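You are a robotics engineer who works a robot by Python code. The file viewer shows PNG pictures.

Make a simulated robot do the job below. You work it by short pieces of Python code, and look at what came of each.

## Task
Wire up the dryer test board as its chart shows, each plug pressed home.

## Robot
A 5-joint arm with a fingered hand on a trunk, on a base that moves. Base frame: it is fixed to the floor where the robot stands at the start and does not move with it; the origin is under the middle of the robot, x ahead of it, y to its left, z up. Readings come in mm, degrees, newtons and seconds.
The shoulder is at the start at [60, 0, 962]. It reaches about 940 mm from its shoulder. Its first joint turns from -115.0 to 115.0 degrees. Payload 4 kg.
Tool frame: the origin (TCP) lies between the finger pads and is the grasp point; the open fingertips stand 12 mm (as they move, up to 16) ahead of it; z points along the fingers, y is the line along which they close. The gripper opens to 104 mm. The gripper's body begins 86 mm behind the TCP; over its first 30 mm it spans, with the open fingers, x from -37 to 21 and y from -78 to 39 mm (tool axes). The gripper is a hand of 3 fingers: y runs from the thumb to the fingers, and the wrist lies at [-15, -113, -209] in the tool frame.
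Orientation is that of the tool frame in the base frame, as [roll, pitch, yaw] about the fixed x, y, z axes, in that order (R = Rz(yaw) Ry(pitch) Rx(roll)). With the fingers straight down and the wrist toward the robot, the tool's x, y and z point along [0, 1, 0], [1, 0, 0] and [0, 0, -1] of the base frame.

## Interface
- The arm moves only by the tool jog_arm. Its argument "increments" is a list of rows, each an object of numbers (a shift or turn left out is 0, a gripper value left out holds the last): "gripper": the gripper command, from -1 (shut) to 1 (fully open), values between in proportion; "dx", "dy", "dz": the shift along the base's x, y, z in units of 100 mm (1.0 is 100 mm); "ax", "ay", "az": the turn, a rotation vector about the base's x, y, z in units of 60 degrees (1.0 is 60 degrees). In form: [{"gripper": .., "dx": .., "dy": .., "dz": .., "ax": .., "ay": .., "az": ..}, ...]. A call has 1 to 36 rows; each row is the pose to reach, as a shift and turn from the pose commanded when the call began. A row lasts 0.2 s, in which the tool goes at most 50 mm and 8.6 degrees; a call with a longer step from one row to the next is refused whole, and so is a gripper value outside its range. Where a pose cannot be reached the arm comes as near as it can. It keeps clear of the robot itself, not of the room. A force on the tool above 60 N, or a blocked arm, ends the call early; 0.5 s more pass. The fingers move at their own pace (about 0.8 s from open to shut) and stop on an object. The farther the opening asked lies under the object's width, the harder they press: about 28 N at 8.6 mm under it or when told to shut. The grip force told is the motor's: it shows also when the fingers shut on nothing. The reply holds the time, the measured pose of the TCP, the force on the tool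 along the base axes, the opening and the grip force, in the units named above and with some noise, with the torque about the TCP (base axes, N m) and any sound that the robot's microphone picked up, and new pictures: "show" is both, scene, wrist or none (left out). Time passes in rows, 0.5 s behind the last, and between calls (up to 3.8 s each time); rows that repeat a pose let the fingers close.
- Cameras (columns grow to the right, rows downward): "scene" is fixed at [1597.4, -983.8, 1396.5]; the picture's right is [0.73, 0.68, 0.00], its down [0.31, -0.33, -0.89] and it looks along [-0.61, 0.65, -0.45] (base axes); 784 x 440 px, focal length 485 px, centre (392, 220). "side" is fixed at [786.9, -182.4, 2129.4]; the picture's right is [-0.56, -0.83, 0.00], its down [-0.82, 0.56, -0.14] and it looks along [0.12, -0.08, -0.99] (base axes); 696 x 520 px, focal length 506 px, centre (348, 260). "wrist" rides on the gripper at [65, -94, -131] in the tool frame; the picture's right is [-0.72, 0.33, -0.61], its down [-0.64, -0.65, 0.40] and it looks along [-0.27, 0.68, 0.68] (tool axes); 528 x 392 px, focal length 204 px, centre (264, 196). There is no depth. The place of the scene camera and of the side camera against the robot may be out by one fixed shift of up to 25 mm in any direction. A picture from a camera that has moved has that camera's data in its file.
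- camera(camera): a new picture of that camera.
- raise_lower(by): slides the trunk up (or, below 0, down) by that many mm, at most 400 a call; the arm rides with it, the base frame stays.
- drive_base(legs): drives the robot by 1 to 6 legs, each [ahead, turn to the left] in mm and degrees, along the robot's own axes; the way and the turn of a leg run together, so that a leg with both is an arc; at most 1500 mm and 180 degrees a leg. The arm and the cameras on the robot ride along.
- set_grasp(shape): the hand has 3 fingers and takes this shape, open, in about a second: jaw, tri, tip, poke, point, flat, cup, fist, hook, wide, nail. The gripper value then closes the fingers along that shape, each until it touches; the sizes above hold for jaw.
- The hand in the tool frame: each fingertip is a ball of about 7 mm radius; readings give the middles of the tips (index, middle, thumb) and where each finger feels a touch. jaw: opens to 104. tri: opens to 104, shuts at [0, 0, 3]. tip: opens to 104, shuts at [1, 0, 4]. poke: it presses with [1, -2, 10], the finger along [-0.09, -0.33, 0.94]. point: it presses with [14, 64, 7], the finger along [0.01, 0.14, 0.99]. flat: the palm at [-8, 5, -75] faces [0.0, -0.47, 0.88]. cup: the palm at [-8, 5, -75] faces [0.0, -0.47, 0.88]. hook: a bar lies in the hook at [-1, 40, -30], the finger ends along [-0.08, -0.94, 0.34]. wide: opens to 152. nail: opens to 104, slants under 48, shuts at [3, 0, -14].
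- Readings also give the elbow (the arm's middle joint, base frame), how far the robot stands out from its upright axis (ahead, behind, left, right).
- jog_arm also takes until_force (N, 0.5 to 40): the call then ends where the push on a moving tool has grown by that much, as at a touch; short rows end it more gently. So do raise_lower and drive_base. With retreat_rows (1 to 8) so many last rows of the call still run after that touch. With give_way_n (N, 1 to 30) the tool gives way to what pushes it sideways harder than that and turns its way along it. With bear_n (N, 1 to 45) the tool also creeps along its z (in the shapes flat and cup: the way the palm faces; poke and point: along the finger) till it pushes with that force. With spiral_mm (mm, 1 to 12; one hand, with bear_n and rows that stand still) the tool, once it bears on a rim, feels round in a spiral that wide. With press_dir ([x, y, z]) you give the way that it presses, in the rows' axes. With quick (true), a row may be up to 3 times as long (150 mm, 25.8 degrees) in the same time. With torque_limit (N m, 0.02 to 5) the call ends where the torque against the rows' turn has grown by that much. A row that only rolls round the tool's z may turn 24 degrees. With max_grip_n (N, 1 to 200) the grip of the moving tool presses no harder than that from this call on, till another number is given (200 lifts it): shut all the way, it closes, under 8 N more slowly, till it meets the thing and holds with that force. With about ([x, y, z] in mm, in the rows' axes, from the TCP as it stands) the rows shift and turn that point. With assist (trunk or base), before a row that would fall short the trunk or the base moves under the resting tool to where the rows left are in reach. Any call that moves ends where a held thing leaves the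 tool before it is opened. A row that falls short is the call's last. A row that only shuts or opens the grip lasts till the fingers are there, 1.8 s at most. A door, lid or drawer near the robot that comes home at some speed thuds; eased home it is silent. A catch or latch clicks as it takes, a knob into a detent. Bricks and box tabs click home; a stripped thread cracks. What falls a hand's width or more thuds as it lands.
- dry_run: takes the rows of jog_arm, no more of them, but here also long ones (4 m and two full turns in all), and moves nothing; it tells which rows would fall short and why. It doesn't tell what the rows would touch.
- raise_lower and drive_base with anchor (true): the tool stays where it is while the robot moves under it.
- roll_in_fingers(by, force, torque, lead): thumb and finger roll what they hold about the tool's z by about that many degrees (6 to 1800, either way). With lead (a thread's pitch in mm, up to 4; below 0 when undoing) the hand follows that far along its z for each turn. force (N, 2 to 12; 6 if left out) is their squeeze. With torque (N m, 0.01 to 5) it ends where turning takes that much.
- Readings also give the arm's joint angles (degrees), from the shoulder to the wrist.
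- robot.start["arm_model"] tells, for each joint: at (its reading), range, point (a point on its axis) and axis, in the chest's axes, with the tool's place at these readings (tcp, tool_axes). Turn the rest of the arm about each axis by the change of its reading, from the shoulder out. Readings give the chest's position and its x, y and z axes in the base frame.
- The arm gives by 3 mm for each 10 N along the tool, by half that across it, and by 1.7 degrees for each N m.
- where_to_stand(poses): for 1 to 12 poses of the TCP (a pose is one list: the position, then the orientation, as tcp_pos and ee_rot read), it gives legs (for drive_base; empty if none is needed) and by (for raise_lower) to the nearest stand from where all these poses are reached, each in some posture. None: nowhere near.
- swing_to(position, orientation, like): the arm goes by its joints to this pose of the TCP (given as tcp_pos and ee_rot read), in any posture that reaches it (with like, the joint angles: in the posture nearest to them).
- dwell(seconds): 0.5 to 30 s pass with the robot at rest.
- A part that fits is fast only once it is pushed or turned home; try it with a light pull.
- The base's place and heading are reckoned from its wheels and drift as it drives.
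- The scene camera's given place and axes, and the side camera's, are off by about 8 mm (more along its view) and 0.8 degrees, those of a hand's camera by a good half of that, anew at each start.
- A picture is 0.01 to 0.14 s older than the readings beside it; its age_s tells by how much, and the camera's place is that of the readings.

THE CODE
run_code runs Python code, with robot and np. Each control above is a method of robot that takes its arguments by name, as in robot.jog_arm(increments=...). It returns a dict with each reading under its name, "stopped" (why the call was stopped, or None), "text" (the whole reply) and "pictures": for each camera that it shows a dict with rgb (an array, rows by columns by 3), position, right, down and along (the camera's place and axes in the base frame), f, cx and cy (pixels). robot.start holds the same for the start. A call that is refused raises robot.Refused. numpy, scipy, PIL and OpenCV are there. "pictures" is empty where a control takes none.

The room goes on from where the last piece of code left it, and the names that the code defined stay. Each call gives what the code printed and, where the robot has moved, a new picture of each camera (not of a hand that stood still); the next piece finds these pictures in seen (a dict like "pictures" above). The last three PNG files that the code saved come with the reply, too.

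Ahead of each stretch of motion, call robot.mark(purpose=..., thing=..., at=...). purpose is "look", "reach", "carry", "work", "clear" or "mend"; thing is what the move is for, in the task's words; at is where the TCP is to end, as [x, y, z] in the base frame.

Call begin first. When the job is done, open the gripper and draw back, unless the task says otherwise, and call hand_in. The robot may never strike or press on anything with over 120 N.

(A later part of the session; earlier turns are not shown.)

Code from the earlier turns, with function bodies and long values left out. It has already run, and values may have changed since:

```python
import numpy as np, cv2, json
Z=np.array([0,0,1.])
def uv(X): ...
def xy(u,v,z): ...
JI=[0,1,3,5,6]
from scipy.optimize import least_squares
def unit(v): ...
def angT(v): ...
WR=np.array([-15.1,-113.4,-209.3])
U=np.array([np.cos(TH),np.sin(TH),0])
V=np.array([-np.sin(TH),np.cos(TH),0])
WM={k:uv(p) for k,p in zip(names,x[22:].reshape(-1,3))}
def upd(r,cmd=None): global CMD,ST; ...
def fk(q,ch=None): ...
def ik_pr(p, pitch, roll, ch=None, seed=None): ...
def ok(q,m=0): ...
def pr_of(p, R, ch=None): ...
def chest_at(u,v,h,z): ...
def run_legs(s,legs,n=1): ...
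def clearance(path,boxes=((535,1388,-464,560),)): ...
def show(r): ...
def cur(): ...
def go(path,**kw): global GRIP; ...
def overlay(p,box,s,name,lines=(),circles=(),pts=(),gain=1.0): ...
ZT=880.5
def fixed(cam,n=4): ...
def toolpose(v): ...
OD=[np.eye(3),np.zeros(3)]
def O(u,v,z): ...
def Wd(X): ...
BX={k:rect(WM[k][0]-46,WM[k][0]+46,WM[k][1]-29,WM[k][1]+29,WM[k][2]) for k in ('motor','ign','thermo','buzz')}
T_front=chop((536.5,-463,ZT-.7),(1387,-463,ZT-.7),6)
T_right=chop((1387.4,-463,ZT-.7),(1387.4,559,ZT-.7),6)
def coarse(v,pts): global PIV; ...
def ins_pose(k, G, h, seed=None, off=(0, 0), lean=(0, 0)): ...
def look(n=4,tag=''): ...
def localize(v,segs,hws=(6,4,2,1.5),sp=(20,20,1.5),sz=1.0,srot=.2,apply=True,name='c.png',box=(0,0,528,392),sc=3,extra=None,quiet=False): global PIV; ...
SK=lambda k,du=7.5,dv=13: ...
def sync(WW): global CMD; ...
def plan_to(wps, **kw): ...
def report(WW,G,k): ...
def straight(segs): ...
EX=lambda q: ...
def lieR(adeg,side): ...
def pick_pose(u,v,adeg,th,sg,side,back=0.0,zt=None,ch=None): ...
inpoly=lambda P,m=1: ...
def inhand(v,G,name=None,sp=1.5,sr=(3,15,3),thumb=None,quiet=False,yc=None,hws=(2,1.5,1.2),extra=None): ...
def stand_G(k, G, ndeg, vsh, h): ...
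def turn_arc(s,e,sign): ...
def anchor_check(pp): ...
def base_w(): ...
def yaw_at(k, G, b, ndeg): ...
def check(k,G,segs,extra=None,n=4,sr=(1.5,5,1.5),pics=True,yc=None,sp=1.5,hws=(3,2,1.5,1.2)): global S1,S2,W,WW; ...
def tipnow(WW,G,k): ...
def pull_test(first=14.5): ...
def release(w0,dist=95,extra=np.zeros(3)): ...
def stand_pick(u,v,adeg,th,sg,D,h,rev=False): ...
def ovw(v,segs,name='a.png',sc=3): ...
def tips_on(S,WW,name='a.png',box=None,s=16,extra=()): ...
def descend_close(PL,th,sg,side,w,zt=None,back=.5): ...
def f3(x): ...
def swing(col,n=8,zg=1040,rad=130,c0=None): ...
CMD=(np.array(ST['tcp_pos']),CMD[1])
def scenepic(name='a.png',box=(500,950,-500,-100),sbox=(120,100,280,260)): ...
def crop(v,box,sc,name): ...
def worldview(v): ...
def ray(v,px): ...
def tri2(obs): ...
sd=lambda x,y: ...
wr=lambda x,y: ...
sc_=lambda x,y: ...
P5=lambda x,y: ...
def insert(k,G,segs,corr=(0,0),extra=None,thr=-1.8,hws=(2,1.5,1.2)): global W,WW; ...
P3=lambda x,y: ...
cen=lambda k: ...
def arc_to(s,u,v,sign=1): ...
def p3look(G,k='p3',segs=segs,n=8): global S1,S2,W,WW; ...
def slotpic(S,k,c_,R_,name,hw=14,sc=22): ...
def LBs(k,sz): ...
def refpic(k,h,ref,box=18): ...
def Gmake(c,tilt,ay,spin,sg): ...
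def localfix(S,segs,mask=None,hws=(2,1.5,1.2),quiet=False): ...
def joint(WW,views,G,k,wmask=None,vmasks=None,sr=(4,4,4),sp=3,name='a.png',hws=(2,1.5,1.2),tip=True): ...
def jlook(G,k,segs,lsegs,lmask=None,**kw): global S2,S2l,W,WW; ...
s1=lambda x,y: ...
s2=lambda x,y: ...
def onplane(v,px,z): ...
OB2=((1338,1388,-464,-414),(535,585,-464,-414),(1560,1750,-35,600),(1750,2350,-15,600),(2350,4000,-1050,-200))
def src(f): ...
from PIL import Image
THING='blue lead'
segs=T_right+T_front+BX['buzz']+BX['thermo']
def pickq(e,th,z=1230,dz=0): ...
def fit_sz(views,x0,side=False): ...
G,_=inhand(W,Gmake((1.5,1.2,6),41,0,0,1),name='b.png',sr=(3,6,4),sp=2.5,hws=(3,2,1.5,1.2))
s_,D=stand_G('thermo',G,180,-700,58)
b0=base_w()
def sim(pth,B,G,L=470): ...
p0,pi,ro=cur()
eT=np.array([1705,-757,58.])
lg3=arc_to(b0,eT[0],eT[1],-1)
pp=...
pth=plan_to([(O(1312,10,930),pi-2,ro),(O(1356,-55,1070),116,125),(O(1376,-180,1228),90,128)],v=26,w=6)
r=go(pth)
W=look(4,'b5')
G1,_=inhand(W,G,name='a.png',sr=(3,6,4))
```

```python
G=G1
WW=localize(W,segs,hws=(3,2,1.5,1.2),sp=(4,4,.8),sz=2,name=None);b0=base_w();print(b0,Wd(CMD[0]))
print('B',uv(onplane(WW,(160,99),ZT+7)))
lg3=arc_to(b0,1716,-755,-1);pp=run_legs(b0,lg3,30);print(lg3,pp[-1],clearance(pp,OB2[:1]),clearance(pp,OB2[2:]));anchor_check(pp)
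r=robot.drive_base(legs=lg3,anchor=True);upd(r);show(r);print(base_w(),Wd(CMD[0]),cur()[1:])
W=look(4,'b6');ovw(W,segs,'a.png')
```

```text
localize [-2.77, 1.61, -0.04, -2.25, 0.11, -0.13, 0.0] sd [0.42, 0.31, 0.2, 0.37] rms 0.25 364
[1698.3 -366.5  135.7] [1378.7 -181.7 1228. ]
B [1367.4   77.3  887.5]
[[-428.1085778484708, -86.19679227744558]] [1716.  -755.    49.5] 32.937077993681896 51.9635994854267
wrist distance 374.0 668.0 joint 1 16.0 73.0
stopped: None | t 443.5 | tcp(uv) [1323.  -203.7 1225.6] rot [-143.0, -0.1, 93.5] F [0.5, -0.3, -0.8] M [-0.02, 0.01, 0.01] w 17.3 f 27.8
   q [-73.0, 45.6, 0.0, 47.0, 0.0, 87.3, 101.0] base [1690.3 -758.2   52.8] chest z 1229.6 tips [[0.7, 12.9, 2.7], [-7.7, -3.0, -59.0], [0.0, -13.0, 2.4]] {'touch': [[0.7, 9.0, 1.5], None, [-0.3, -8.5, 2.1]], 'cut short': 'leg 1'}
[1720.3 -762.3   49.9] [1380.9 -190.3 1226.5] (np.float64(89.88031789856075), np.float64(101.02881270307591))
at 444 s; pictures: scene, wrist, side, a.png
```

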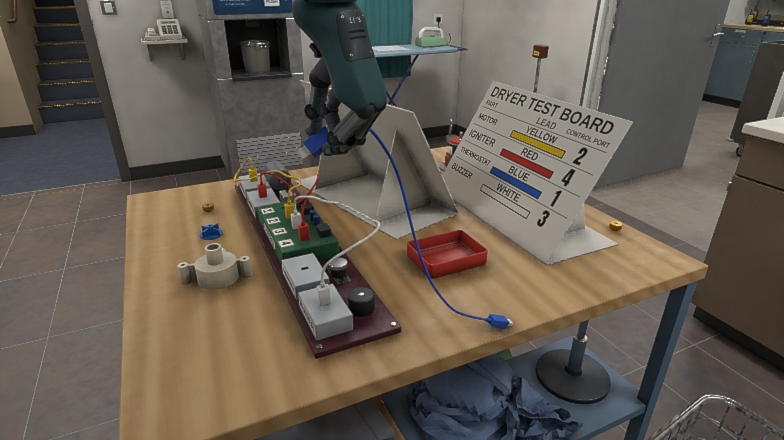

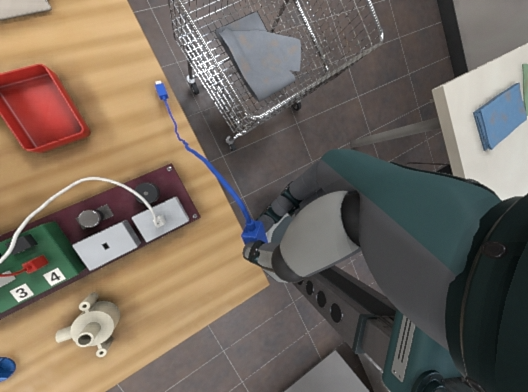

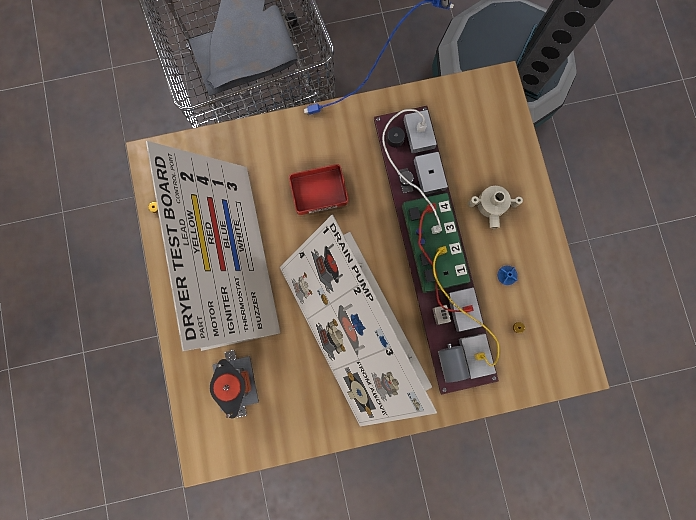

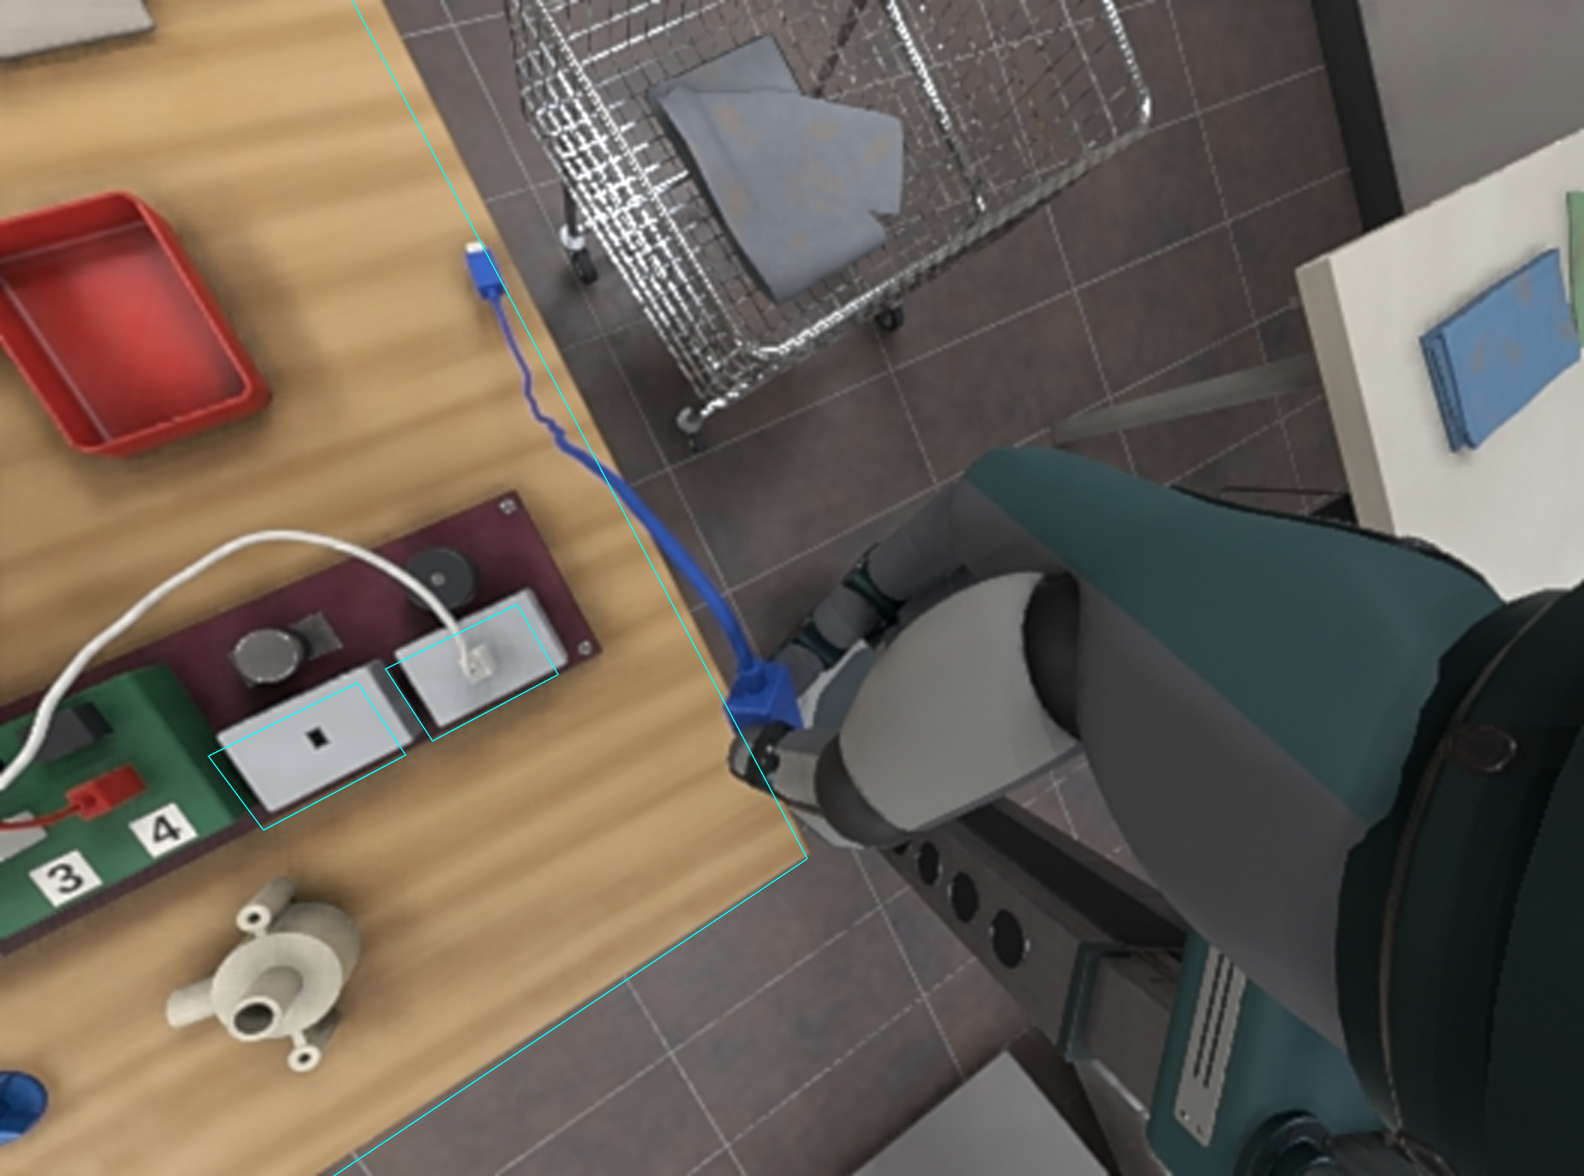

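```python
coarse(W,[((1387.4,-463,879.8),P3(808,855)),(WM['thermo'],P3(318,738)),((1367.4,77.3,890),P3(484,273))])
WW=localize(W,segs,hws=(3,2,1.5,1.2),sp=(6,6,1.5),sz=2,name=None);sync(WW)
print(base_w(),Wd(CMD[0]),cur()[1:])
G1,_=inhand(W,G,sr=(3,6,4));pw,Rw=toolpose(WW);print('A',uv(pw+Rw@G1[0]),angT(Rw@G1[1][:,0])%360)
S2=fixed('scene',4);crop(S2,(280,90,540,350),4,'b.png')
def onu(v,px,u0):
    o,d=ray(v,px);return uv(o+d*(u0-o@U)/(d@U))
P=np.array([onu(S2,px,1368) for px in [(372,131),(384,145),(394,165),(402,190),(411,225),(420,255),(431,282),(444,302),(460,314),(476,319),(490,321)]]);print(P.round(),np.linalg.norm(np.diff(P,axis=0),axis=1).sum())
```

```text
coarse [ 7.   5.6 -0.9] 0.49087504777984375
localize [3.12, -0.35, -0.04, -2.42, 0.03, -0.17, 0.0] sd [0.41, 0.32, 0.2, 0.36] rms 0.25 359
[1719.8 -761.3   50.9] [1371.2 -195.1 1224.3] (np.float64(89.86726293306053), np.float64(100.99679265398775))
in hand: centre [0.8 0.4 6. ] tilt 40.7 axis y 4.8 spin -0.7 change [-0.2  0.3  0.4 -0.8  0.  -2.1] sd [0.3 0.4 0.5 0.9 0.8 0.9] rms 0.16 68
A [1367.8 -195.6 1219.3] 269.6399322037147
[[1368. -136. 1228.]
 [1368. -122. 1210.]
 [1368. -109. 1184.]
 [1368.  -98. 1151.]
 [1368.  -85. 1101.]
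 [1368.  -70. 1053.]
 [1368.  -52. 1005.]
 [1368.  -29.  965.]
 [1368.    1.  934.]
 [1368.   31.  914.]
 [1368.   58.  901.]] 395.50957180449836
at 444 s; pictures: b.png
```

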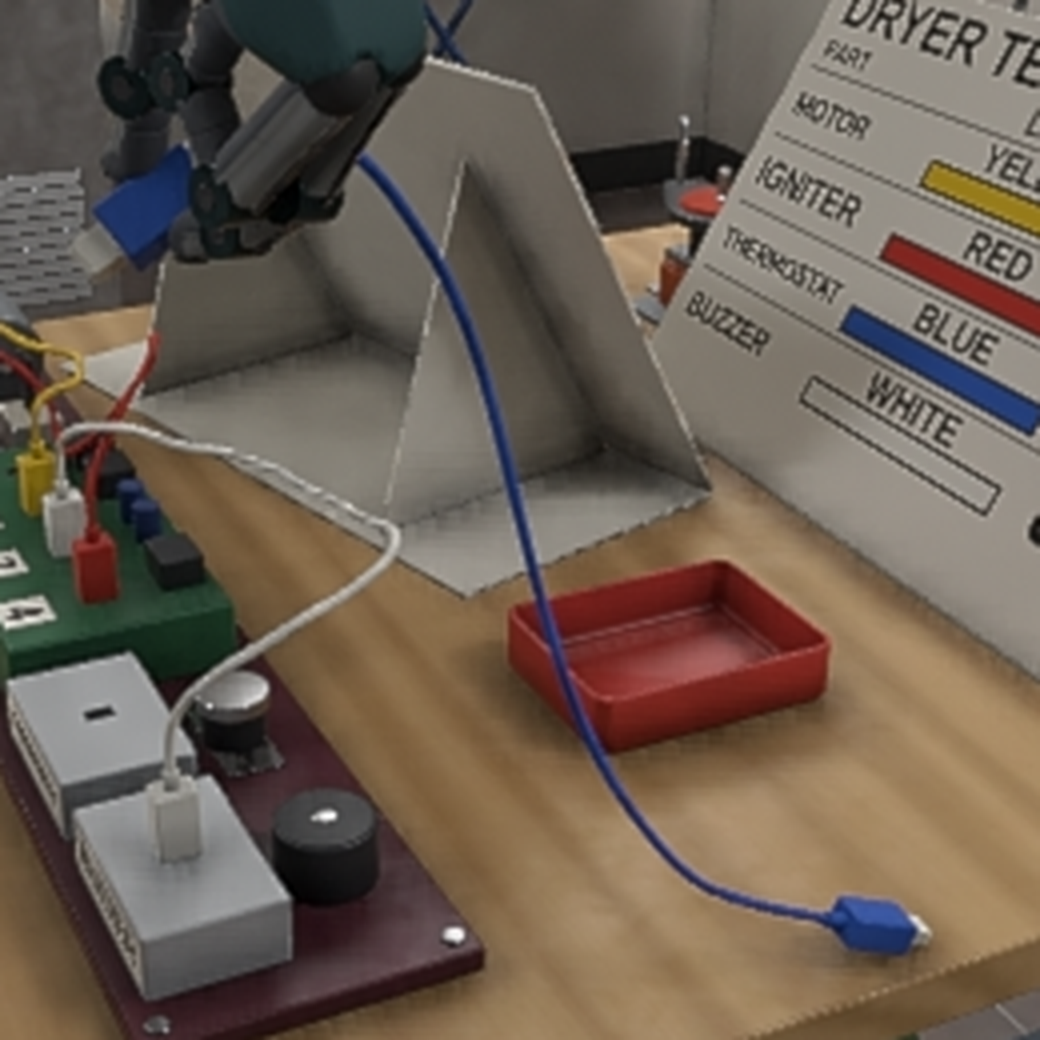

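```python
G=G1;p0,pi,ro=cur()
def roll_for(p,adeg,G,pitch=90):
    f=lambda ro:((angT(OD[0].T@(fk(ik_pr(p,pitch,ro[0]))[1]@G[1][:,0]))-adeg+180)%360-180)
    return least_squares(f,[120.]).x[0]
top=O(1422,-498,1335);rt=roll_for(top,318,G);print(rt)
m=O(1368,-310,1310);rm=roll_for(m,278,G);print(rm)
pth=plan_to([(m,90,rm),(top,90,rt)],v=20,w=5)
for p,R,g,q in pth:
    a_=OD[0].T@(R@G[1][:,0]);ah=unit([*uv(a_)[:2],0]);print(Wd(p).round(),'hang',(Wd(p)-92*ah)[:2].round(),round(angT(a_)%360),q[JI].round(),ok(q))
```

```text
70.36938156307866
99.39580417137272
[1370. -202. 1231.] hang [1370. -110.] 270 [-73.  44.  48.  87. 101.] True
[1368. -215. 1245.] hang [1366. -123.] 271 [-74.  42.  50.  88. 101.] True
[1366. -229. 1258.] hang [1362. -137.] 272 [-75.  40.  52.  88. 101.] True
[1364. -243. 1271.] hang [1359. -151.] 273 [-76.  38.  54.  89. 101.] True
[1363. -258. 1283.] hang [1357. -166.] 274 [-77.  35.  56.  89. 100.] True
[1363. -274. 1294.] hang [1355. -182.] 275 [-78.  33.  58.  89. 100.] True
[1365. -291. 1303.] hang [1354. -199.] 277 [-79.  30.  61.  89. 100.] True
[1368. -309. 1310.] hang [1355. -218.] 278 [-80.  27.  65.  89.  99.] True
[1372. -327. 1314.] hang [1357. -236.] 280 [-81.  24.  69.  88.  99.] True
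[1376. -345. 1318.] hang [1357. -255.] 282 [-81.  21.  72.  87.  97.] True
[1381. -364. 1322.] hang [1357. -275.] 285 [-82.  18.  76.  86.  95.] True
[1386. -382. 1325.] hang [1357. -295.] 288 [-83.  15.  79.  86.  93.] True
[1391. -400. 1328.] hang [1356. -315.] 292 [-84.  13.  82.  86.  90.] True
[1396. -419. 1330.] hang [1355. -336.] 297 [-85.  10.  85.  85.  86.] True
[1402. -437. 1332.] hang [1354. -358.] 301 [-86.   8.  87.  85.  83.] True
[1408. -455. 1334.] hang [1353. -381.] 306 [-88.   5.  90.  85.  79.] True
[1413. -473. 1335.] hang [1353. -403.] 311 [-89.   3.  92.  84.  76.] True
[1419. -490. 1335.] hang [1353. -425.] 316 [-90.   1.  95.  84.  72.] True
[1422. -498. 1335.] hang [1354. -437.] 318 [-91.   0.  96.  84.  70.] True
at 444 s; pictures: none, as the robot has not moved
```

```python
r=go(pth);print(r.get('touch'))
S1=fixed('side',1);S2=fixed('scene',1);crop(S2,(0,150,330,440),3,'a.png');W=look(1,'b7')
```

```text
stopped: None | t 448.3 | tcp(uv) [1383.9 -506.5 1336.7] rot [-143.2, -0.1, 141.8] F [-0.2, 0.0, -0.3] M [0.03, 0.03, 0.03] w 17.4 f 27.8
   q [-91.0, 0.0, 0.0, 95.5, 0.0, 84.3, 70.6] base [1690.6 -758.6   52.8] chest z 1229.6 tips [[0.7, 12.9, 2.7], [-8.0, -3.1, -58.8], [0.0, -13.0, 2.4]] {'touch': [[1.5, 8.9, 1.6], None, [0.2, -8.8, 2.5]], "joints allow a turn about the tool's z of": [0.0, 0.0]}
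   cmd-meas [ 0.3  1.8 -2.6] [-0.1 -0.1  0.1]
[[1.5, 8.9, 1.6], None, [0.2, -8.8, 2.5]]
at 449 s; pictures: scene, wrist, side, a.png
```

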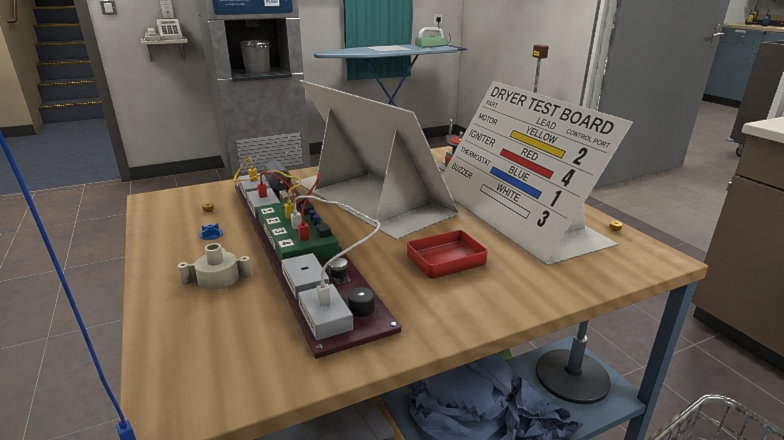

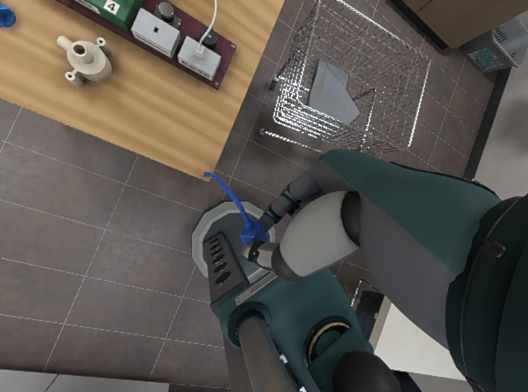

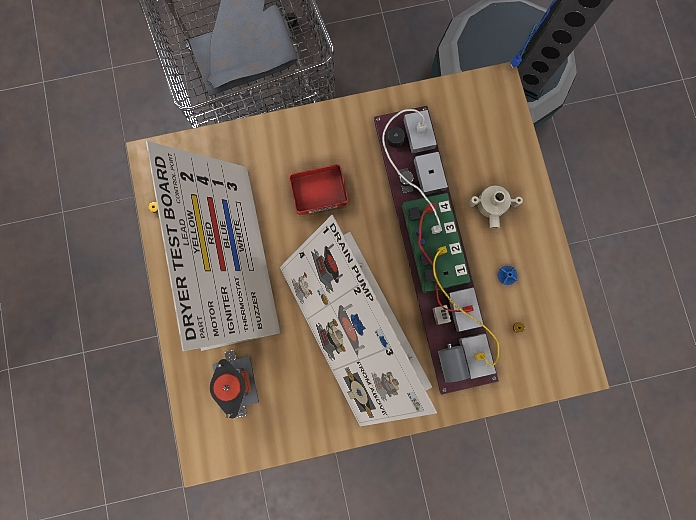

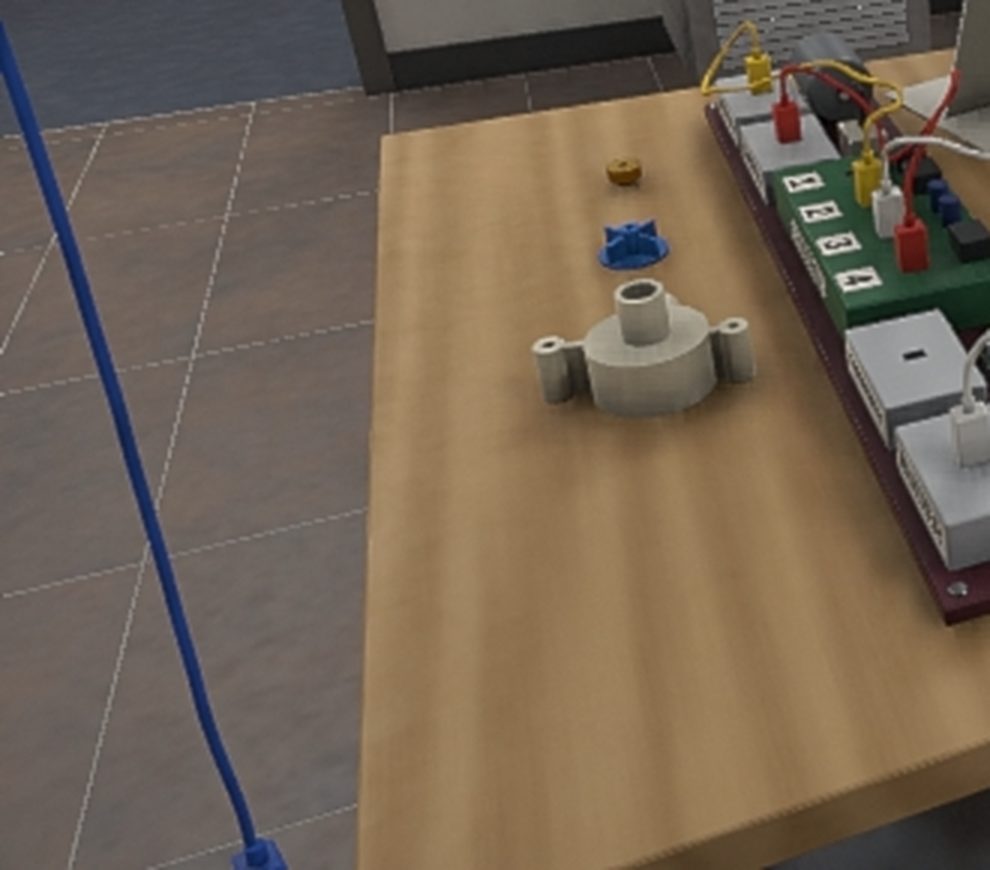

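```python
ims=[];ims2=[];ims3=[]
for i in range(5):
    a=fixed('side',1);b=fixed('scene',1);c=look(1,'b7')
    ims.append(overlay(a,(495,30,545,80),6,None));ims2.append(overlay(b,(100,390,150,440),6,None));ims3.append(overlay(c,(185,150,235,200),6,None))
Image.fromarray(np.vstack([np.hstack(ims),np.hstack(ims2),np.hstack(ims3)])).save('a.png');print(c['st']['time'])
S1,S2,W=a,b,c
```

```text
448.3
at 455 s; pictures: a.png
```

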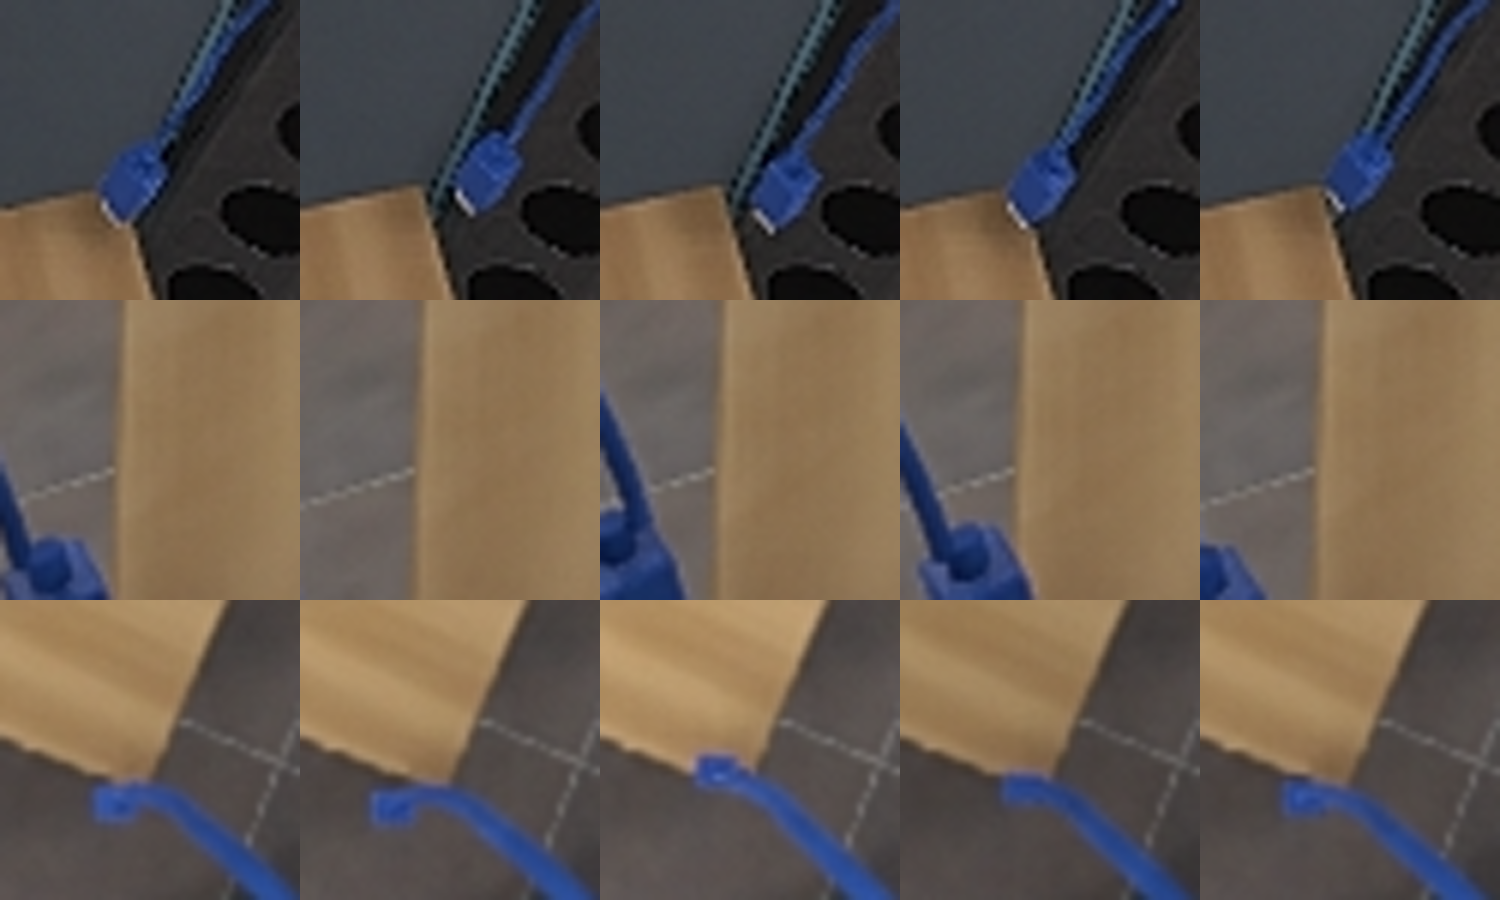

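```python
W=look(3,'b7');WW=localize(W,T_right[:4]+T_front+BX['buzz']+BX['thermo'],hws=(3,2,1.5,1.2),sp=(4,4,.8),sz=3,name=None,apply=False)
print(uv(toolpose(WW)[0]),Wd(CMD[0]))
X,er=tri2([(S1,(523,56.2)),(S2,(103.5,433.2)),(WW,(203,182))]);print(uv(X),er)
X,er=tri2([(S1,(523,56.2)),(S2,(103.5,433.2))]);print(uv(X),er)
G1,_=inhand(W,G,sr=(3,6,4),name='a.png')
```

```text
localize [-2.79, -4.41, -0.18, -0.44, 0.05, -0.02, 0.01] sd [0.96, 1.17, 0.2, 0.94] rms 0.16 323
[1424.1 -495.1 1337.8] [1422. -498. 1335.]
[1372.1 -467.2  925.2] [1.2066973244183061, 0.5925690677987152, 1.0354135626419605]
[1373.8 -466.1  926.1] [0.5974389565019194, 1.4080253610391695]
in hand: centre [-0.4  0.1  7.1] tilt 30.6 axis y 2.8 spin -1.4 change [ -1.2  -0.3   1.1   1.7 -10.3   1.3] sd [0.3 0.4 0.5 1.1 1.  1. ] rms 0.21 70
at 457 s; pictures: a.png
```

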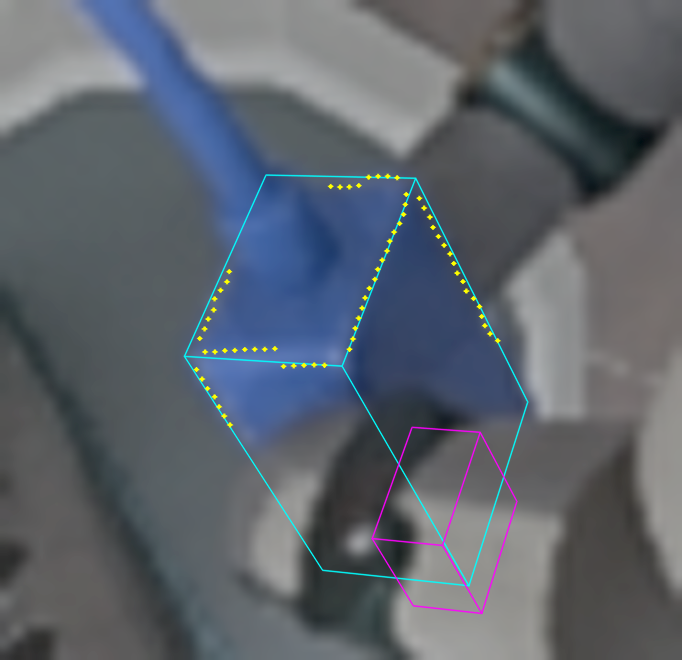

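```python
G=Gmake(G1[0],29,2.8,-1.0,1)
p,pi,ro,ye=ins_pose('thermo',G,32);print(Wd(p),pi,ro,ye)
P0=np.array([1355,-440.]);d_=unit(np.array([WM['thermo'][0],WM['thermo'][1],0])-[*P0,0])[:2]
S_=lambda s,z:O(*(P0+s*d_),z)
p0,pi0,ro0=cur()
pth=plan_to([(O(1410,-476,1341),90,ro0),(O(1392,-455,1329),90,ro0),(S_(5,1306),88,ro0),(S_(100,1253),74,ro0),(S_(185,1165),55,ro),(S_(268,1072),36,ro),(p,pi,ro)],v=20,w=5)
for pp_,R,g,q in pth[::2]+pth[-1:]:
    a_=OD[0].T@(R@G[1][:,0]);print(Wd(pp_).round(),'a',round(angT(a_)%360),round(np.degrees(np.arcsin(-a_[2]))),'wrist',Wd(pp_+R@WR).round(),q[JI].round(),ok(q))
print(len(pth))
if all(ok(k[3]) for k in pth) and len(pth)<=36 and abs(ye)<8:
    r=go(pth);print(r.get('touch'));W=look(3,'b8');ovw(W,BX['thermo']+BX['buzz']+SK('thermo')+LBs('p4',24.4)+LBs('p3',24.4),'a.png')
```

```text
[1138.9 -168.5  984.9] 24.591034287542467 73.88891477243685 -3.2089720535215918
[1418. -490. 1339.] a 325 25 wrist [1444. -462. 1574.] [-90.   2.  94.  85.  70.] True
[1397. -460. 1333.] a 323 25 wrist [1424. -432. 1568.] [-89.   8.  87.  85.  70.] True
[1367. -444. 1315.] a 324 25 wrist [1396. -418. 1551.] [-90.  13.  84.  83.  70.] True
[1340. -425. 1297.] a 325 28 wrist [1377. -406. 1532.] [-90.  17.  81.  78.  70.] True
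[1318. -398. 1279.] a 324 33 wrist [1370. -392. 1512.] [-89.  20.  81.  71.  70.] True
[1298. -371. 1260.] a 324 39 wrist [1368. -381. 1488.] [-89.  22.  82.  63.  70.] True
[1279. -347. 1236.] a 323 44 wrist [1366. -373. 1457.] [-88.  24.  84.  53.  71.] True
[1262. -326. 1208.] a 321 51 wrist [1367. -368. 1418.] [-88.  26.  87.  41.  72.] True
[1246. -307. 1179.] a 319 57 wrist [1367. -364. 1376.] [-87.  29.  90.  30.  74.] True
[1229. -286. 1151.] a 318 63 wrist [1365. -358. 1333.] [-87.  32.  91.  19.  74.] True
[1213. -267. 1122.] a 318 69 wrist [1363. -352. 1287.] [-87.  37.  91.   7.  74.] True
[1197. -247. 1093.] a 317 75 wrist [1358. -344. 1239.] [-86.  43.  89.  -3.  74.] True
[1181. -227. 1064.] a 317 80 wrist [1350. -333. 1194.] [-86.  50.  86. -11.  74.] True
[1165. -206. 1035.] a 317 84 wrist [1341. -319. 1150.] [-86.  57.  80. -16.  74.] True
[1150. -185. 1006.] a 317 88 wrist [1330. -304. 1109.] [-85.  65.  72. -20.  74.] True
[1139. -169.  985.] a 27 90 wrist [1321. -291. 1079.] [-85.  71.  64. -21.  74.] True
[1139. -169.  985.] a 27 90 wrist [1321. -291. 1079.] [-85.  71.  64. -21.  74.] True
31
stopped: None | t 463.5 | tcp(uv) [1090.  -184.5  986.1] rot [-173.9, -60.5, 151.0] F [-0.7, 0.1, 0.5] M [0.03, 0.0, 0.05] w 17.0 f 27.8
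   q [-85.0, 70.8, 0.0, 64.3, 0.0, -20.3, 73.8] base [1690.3 -758.2   52.8] chest z 1229.6 tips [[0.8, 13.2, 1.5], [-8.0, -3.1, -58.8], [0.0, -13.0, 2.4]] {'touch': [[0.7, 9.4, 2.1], None, [-0.3, -8.6, 2.7]], "joints allow a turn about the tool's z of": [0.0, 0.0]}
   cmd-meas [ 0.7 -0.  -2.1] [ 0.2  0.3 -0.1]
[[0.7, 9.4, 2.1], None, [-0.3, -8.6, 2.7]]
at 464 s; pictures: scene, wrist, side, a.png
```

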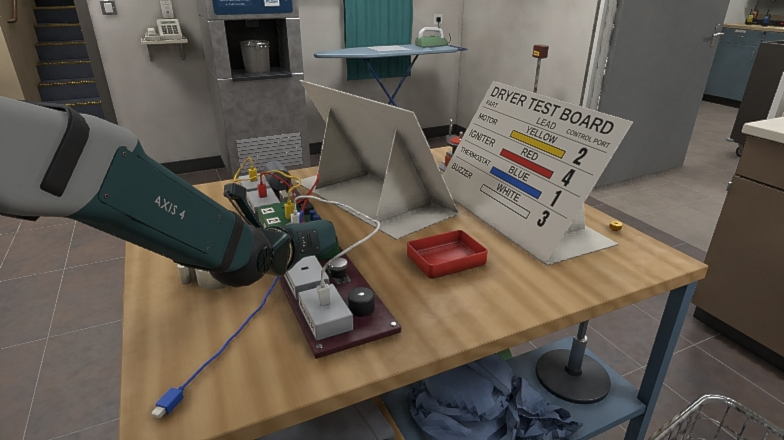

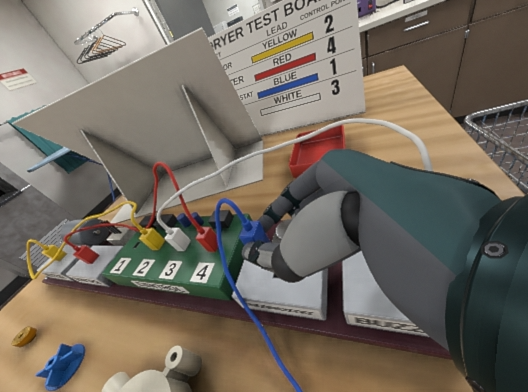

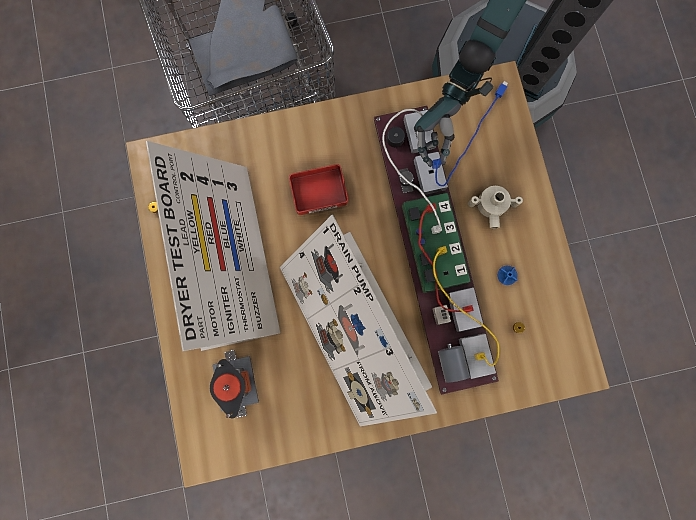

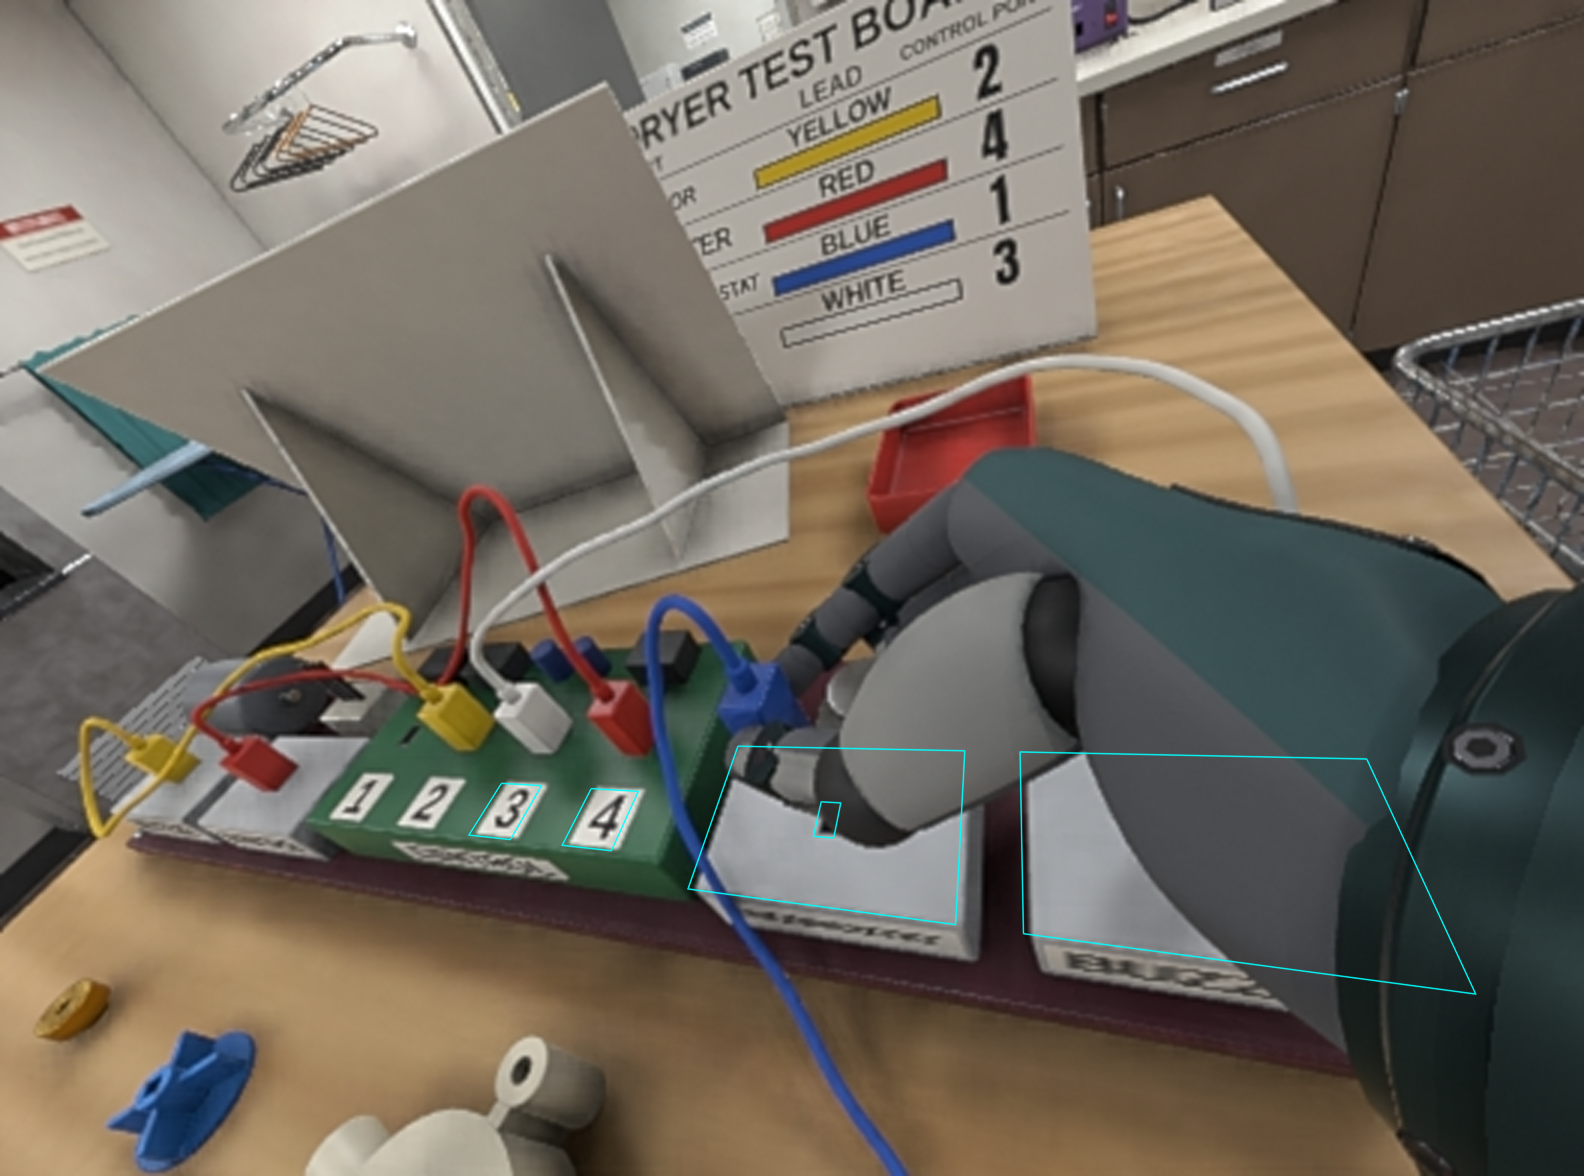

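```python
segsT=BX['thermo']+BX['buzz']+LBs('p4',24.4)+LBs('p3',24.4)+LBs('p2',24.4)+LBs('p1',24.4)
W=look(6,'b8')
WW=localize(W,segsT,hws=(3,2,1.5,1.2),sp=(5,5,.8),sz=3,name='c.png',box=(90,200,460,350),sc=4)
G1,_=inhand(W,G,sr=(3,8,4),name='a.png',hws=(3,2,1.5,1.2));report(WW,G1,'thermo');print(uv(toolpose(WW)[0]),Wd(CMD[0]))
```

```text
localize [1.93, -0.29, -0.62, 1.33, -0.11, 0.01, 0.04] sd [0.06, 0.21, 0.2, 0.23] rms 0.28 225
in hand: centre [0.2 0.2 7.1] tilt 31.3 axis y 1.7 spin -1.9 change [ 0.7  0.2 -0.   1.3  2.3  0.5] sd [0.2 0.4 0.5 0.9 0.7 0.7] rms 0.21 73
tip end - socket [-3.3  0.3 35.9] lean [-2.2 -1.2] yaw -1.8
[1136.8 -167.9  988.2] [1137.  -168.2  984.9]
at 464 s; pictures: c.png, a.png
```

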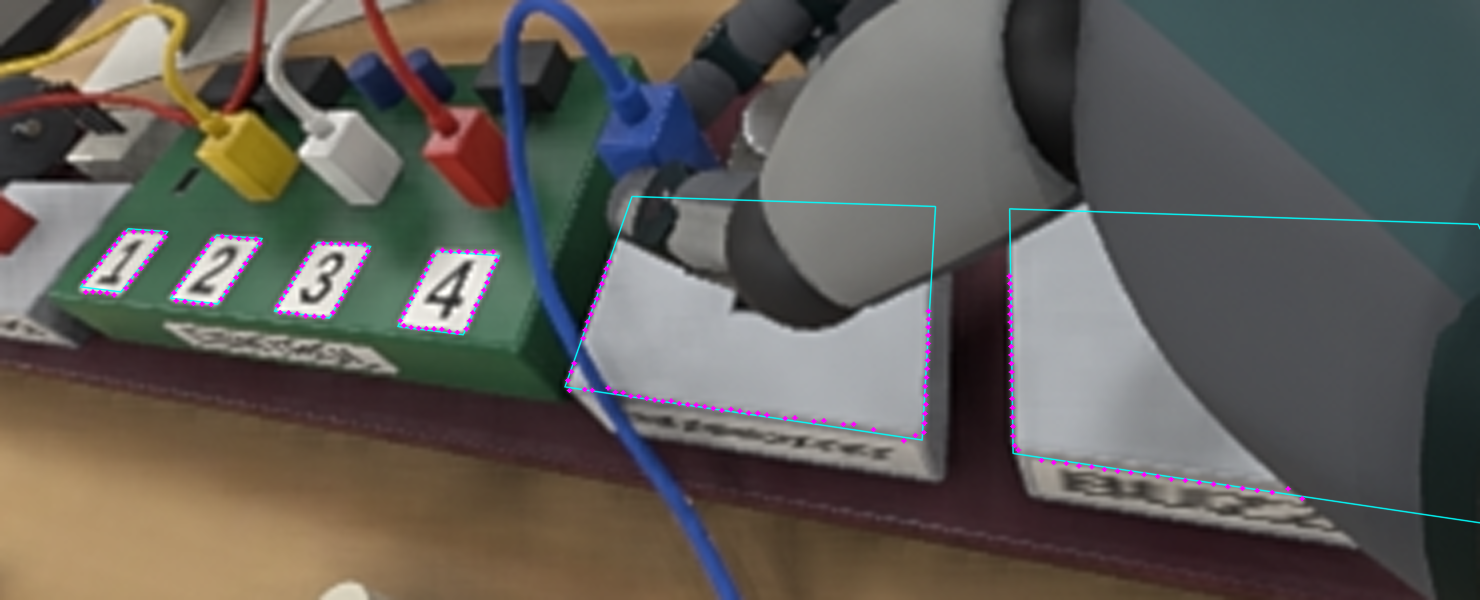

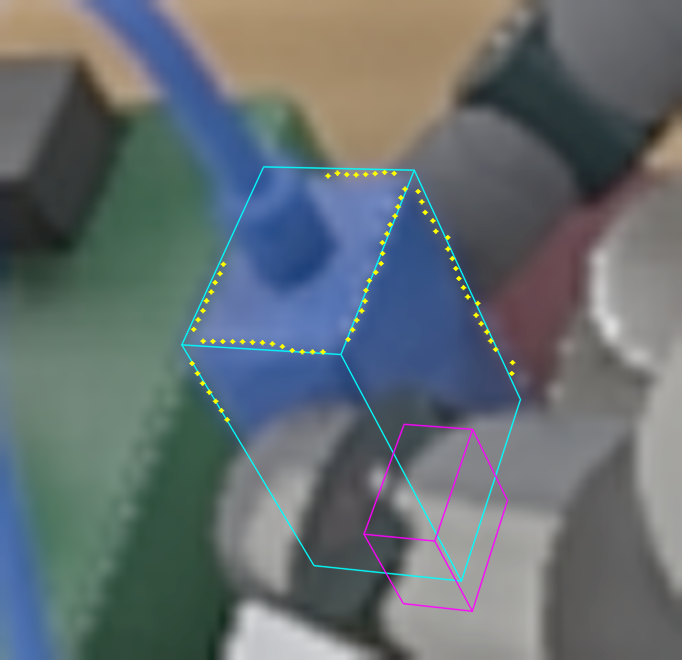

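```python
G=G1;sync(WW);p,pi,ro,ye=ins_pose('thermo',G,5,off=(-.3,1.0));print(Wd(p),pi,ro,ye)
r=go(plan_to([(p+10*Z,pi,ro),(p,pi,ro)],v=8,w=2))
G2=check('thermo',G,segsT,n=6)
```

```text
[1138.8 -167.6  957.6] 25.63946375112096 71.29396972440482 -0.8245305039831408
stopped: None | t 465.0 | tcp(uv) [1090.9 -184.8  956.2] rot [-176.5, -58.8, 154.0] F [-0.2, -0.1, 0.3] M [0.0, -0.04, -0.01] w 17.0 f 27.3
   q [-84.9, 74.4, 0.0, 61.8, 0.0, -20.7, 71.6] base [1690.3 -758.3   52.8] chest z 1229.6 tips [[0.8, 13.2, 1.5], [-8.0, -3.1, -58.8], [0.0, -13.0, 2.4]] {'touch': [[-0.2, 8.8, 1.6], None, [-0.8, -8.6, 1.5]], "joints allow a turn about the tool's z of": [0.0, 0.0]}
   cmd-meas [1.5 0.8 0.5] [ 0.1 -0.2  0.3]
localize [-1.84, -0.9, -0.22, 1.4, -0.16, 0.21, 0.1] sd [0.08, 0.11, 0.17, 0.2] rms 0.30 228
in hand: centre [0.1 0.3 6.9] tilt 30.3 axis y 1.3 spin -2.1 change [-0.2  0.1 -0.2  0.4 -1.   0.2] sd [0.2 0.3 0.4 0.8 0.7 0.7] rms 0.18 75
tip end - socket [-0.5  1.5  5.2] lean [-0.4 -0.4] yaw -0.6
tip end - socket [0.2 1.4 5.1] lean [ 0.6 -0.8] yaw -0.4
at 465 s; pictures: scene, wrist, side, a.png, b.png
```

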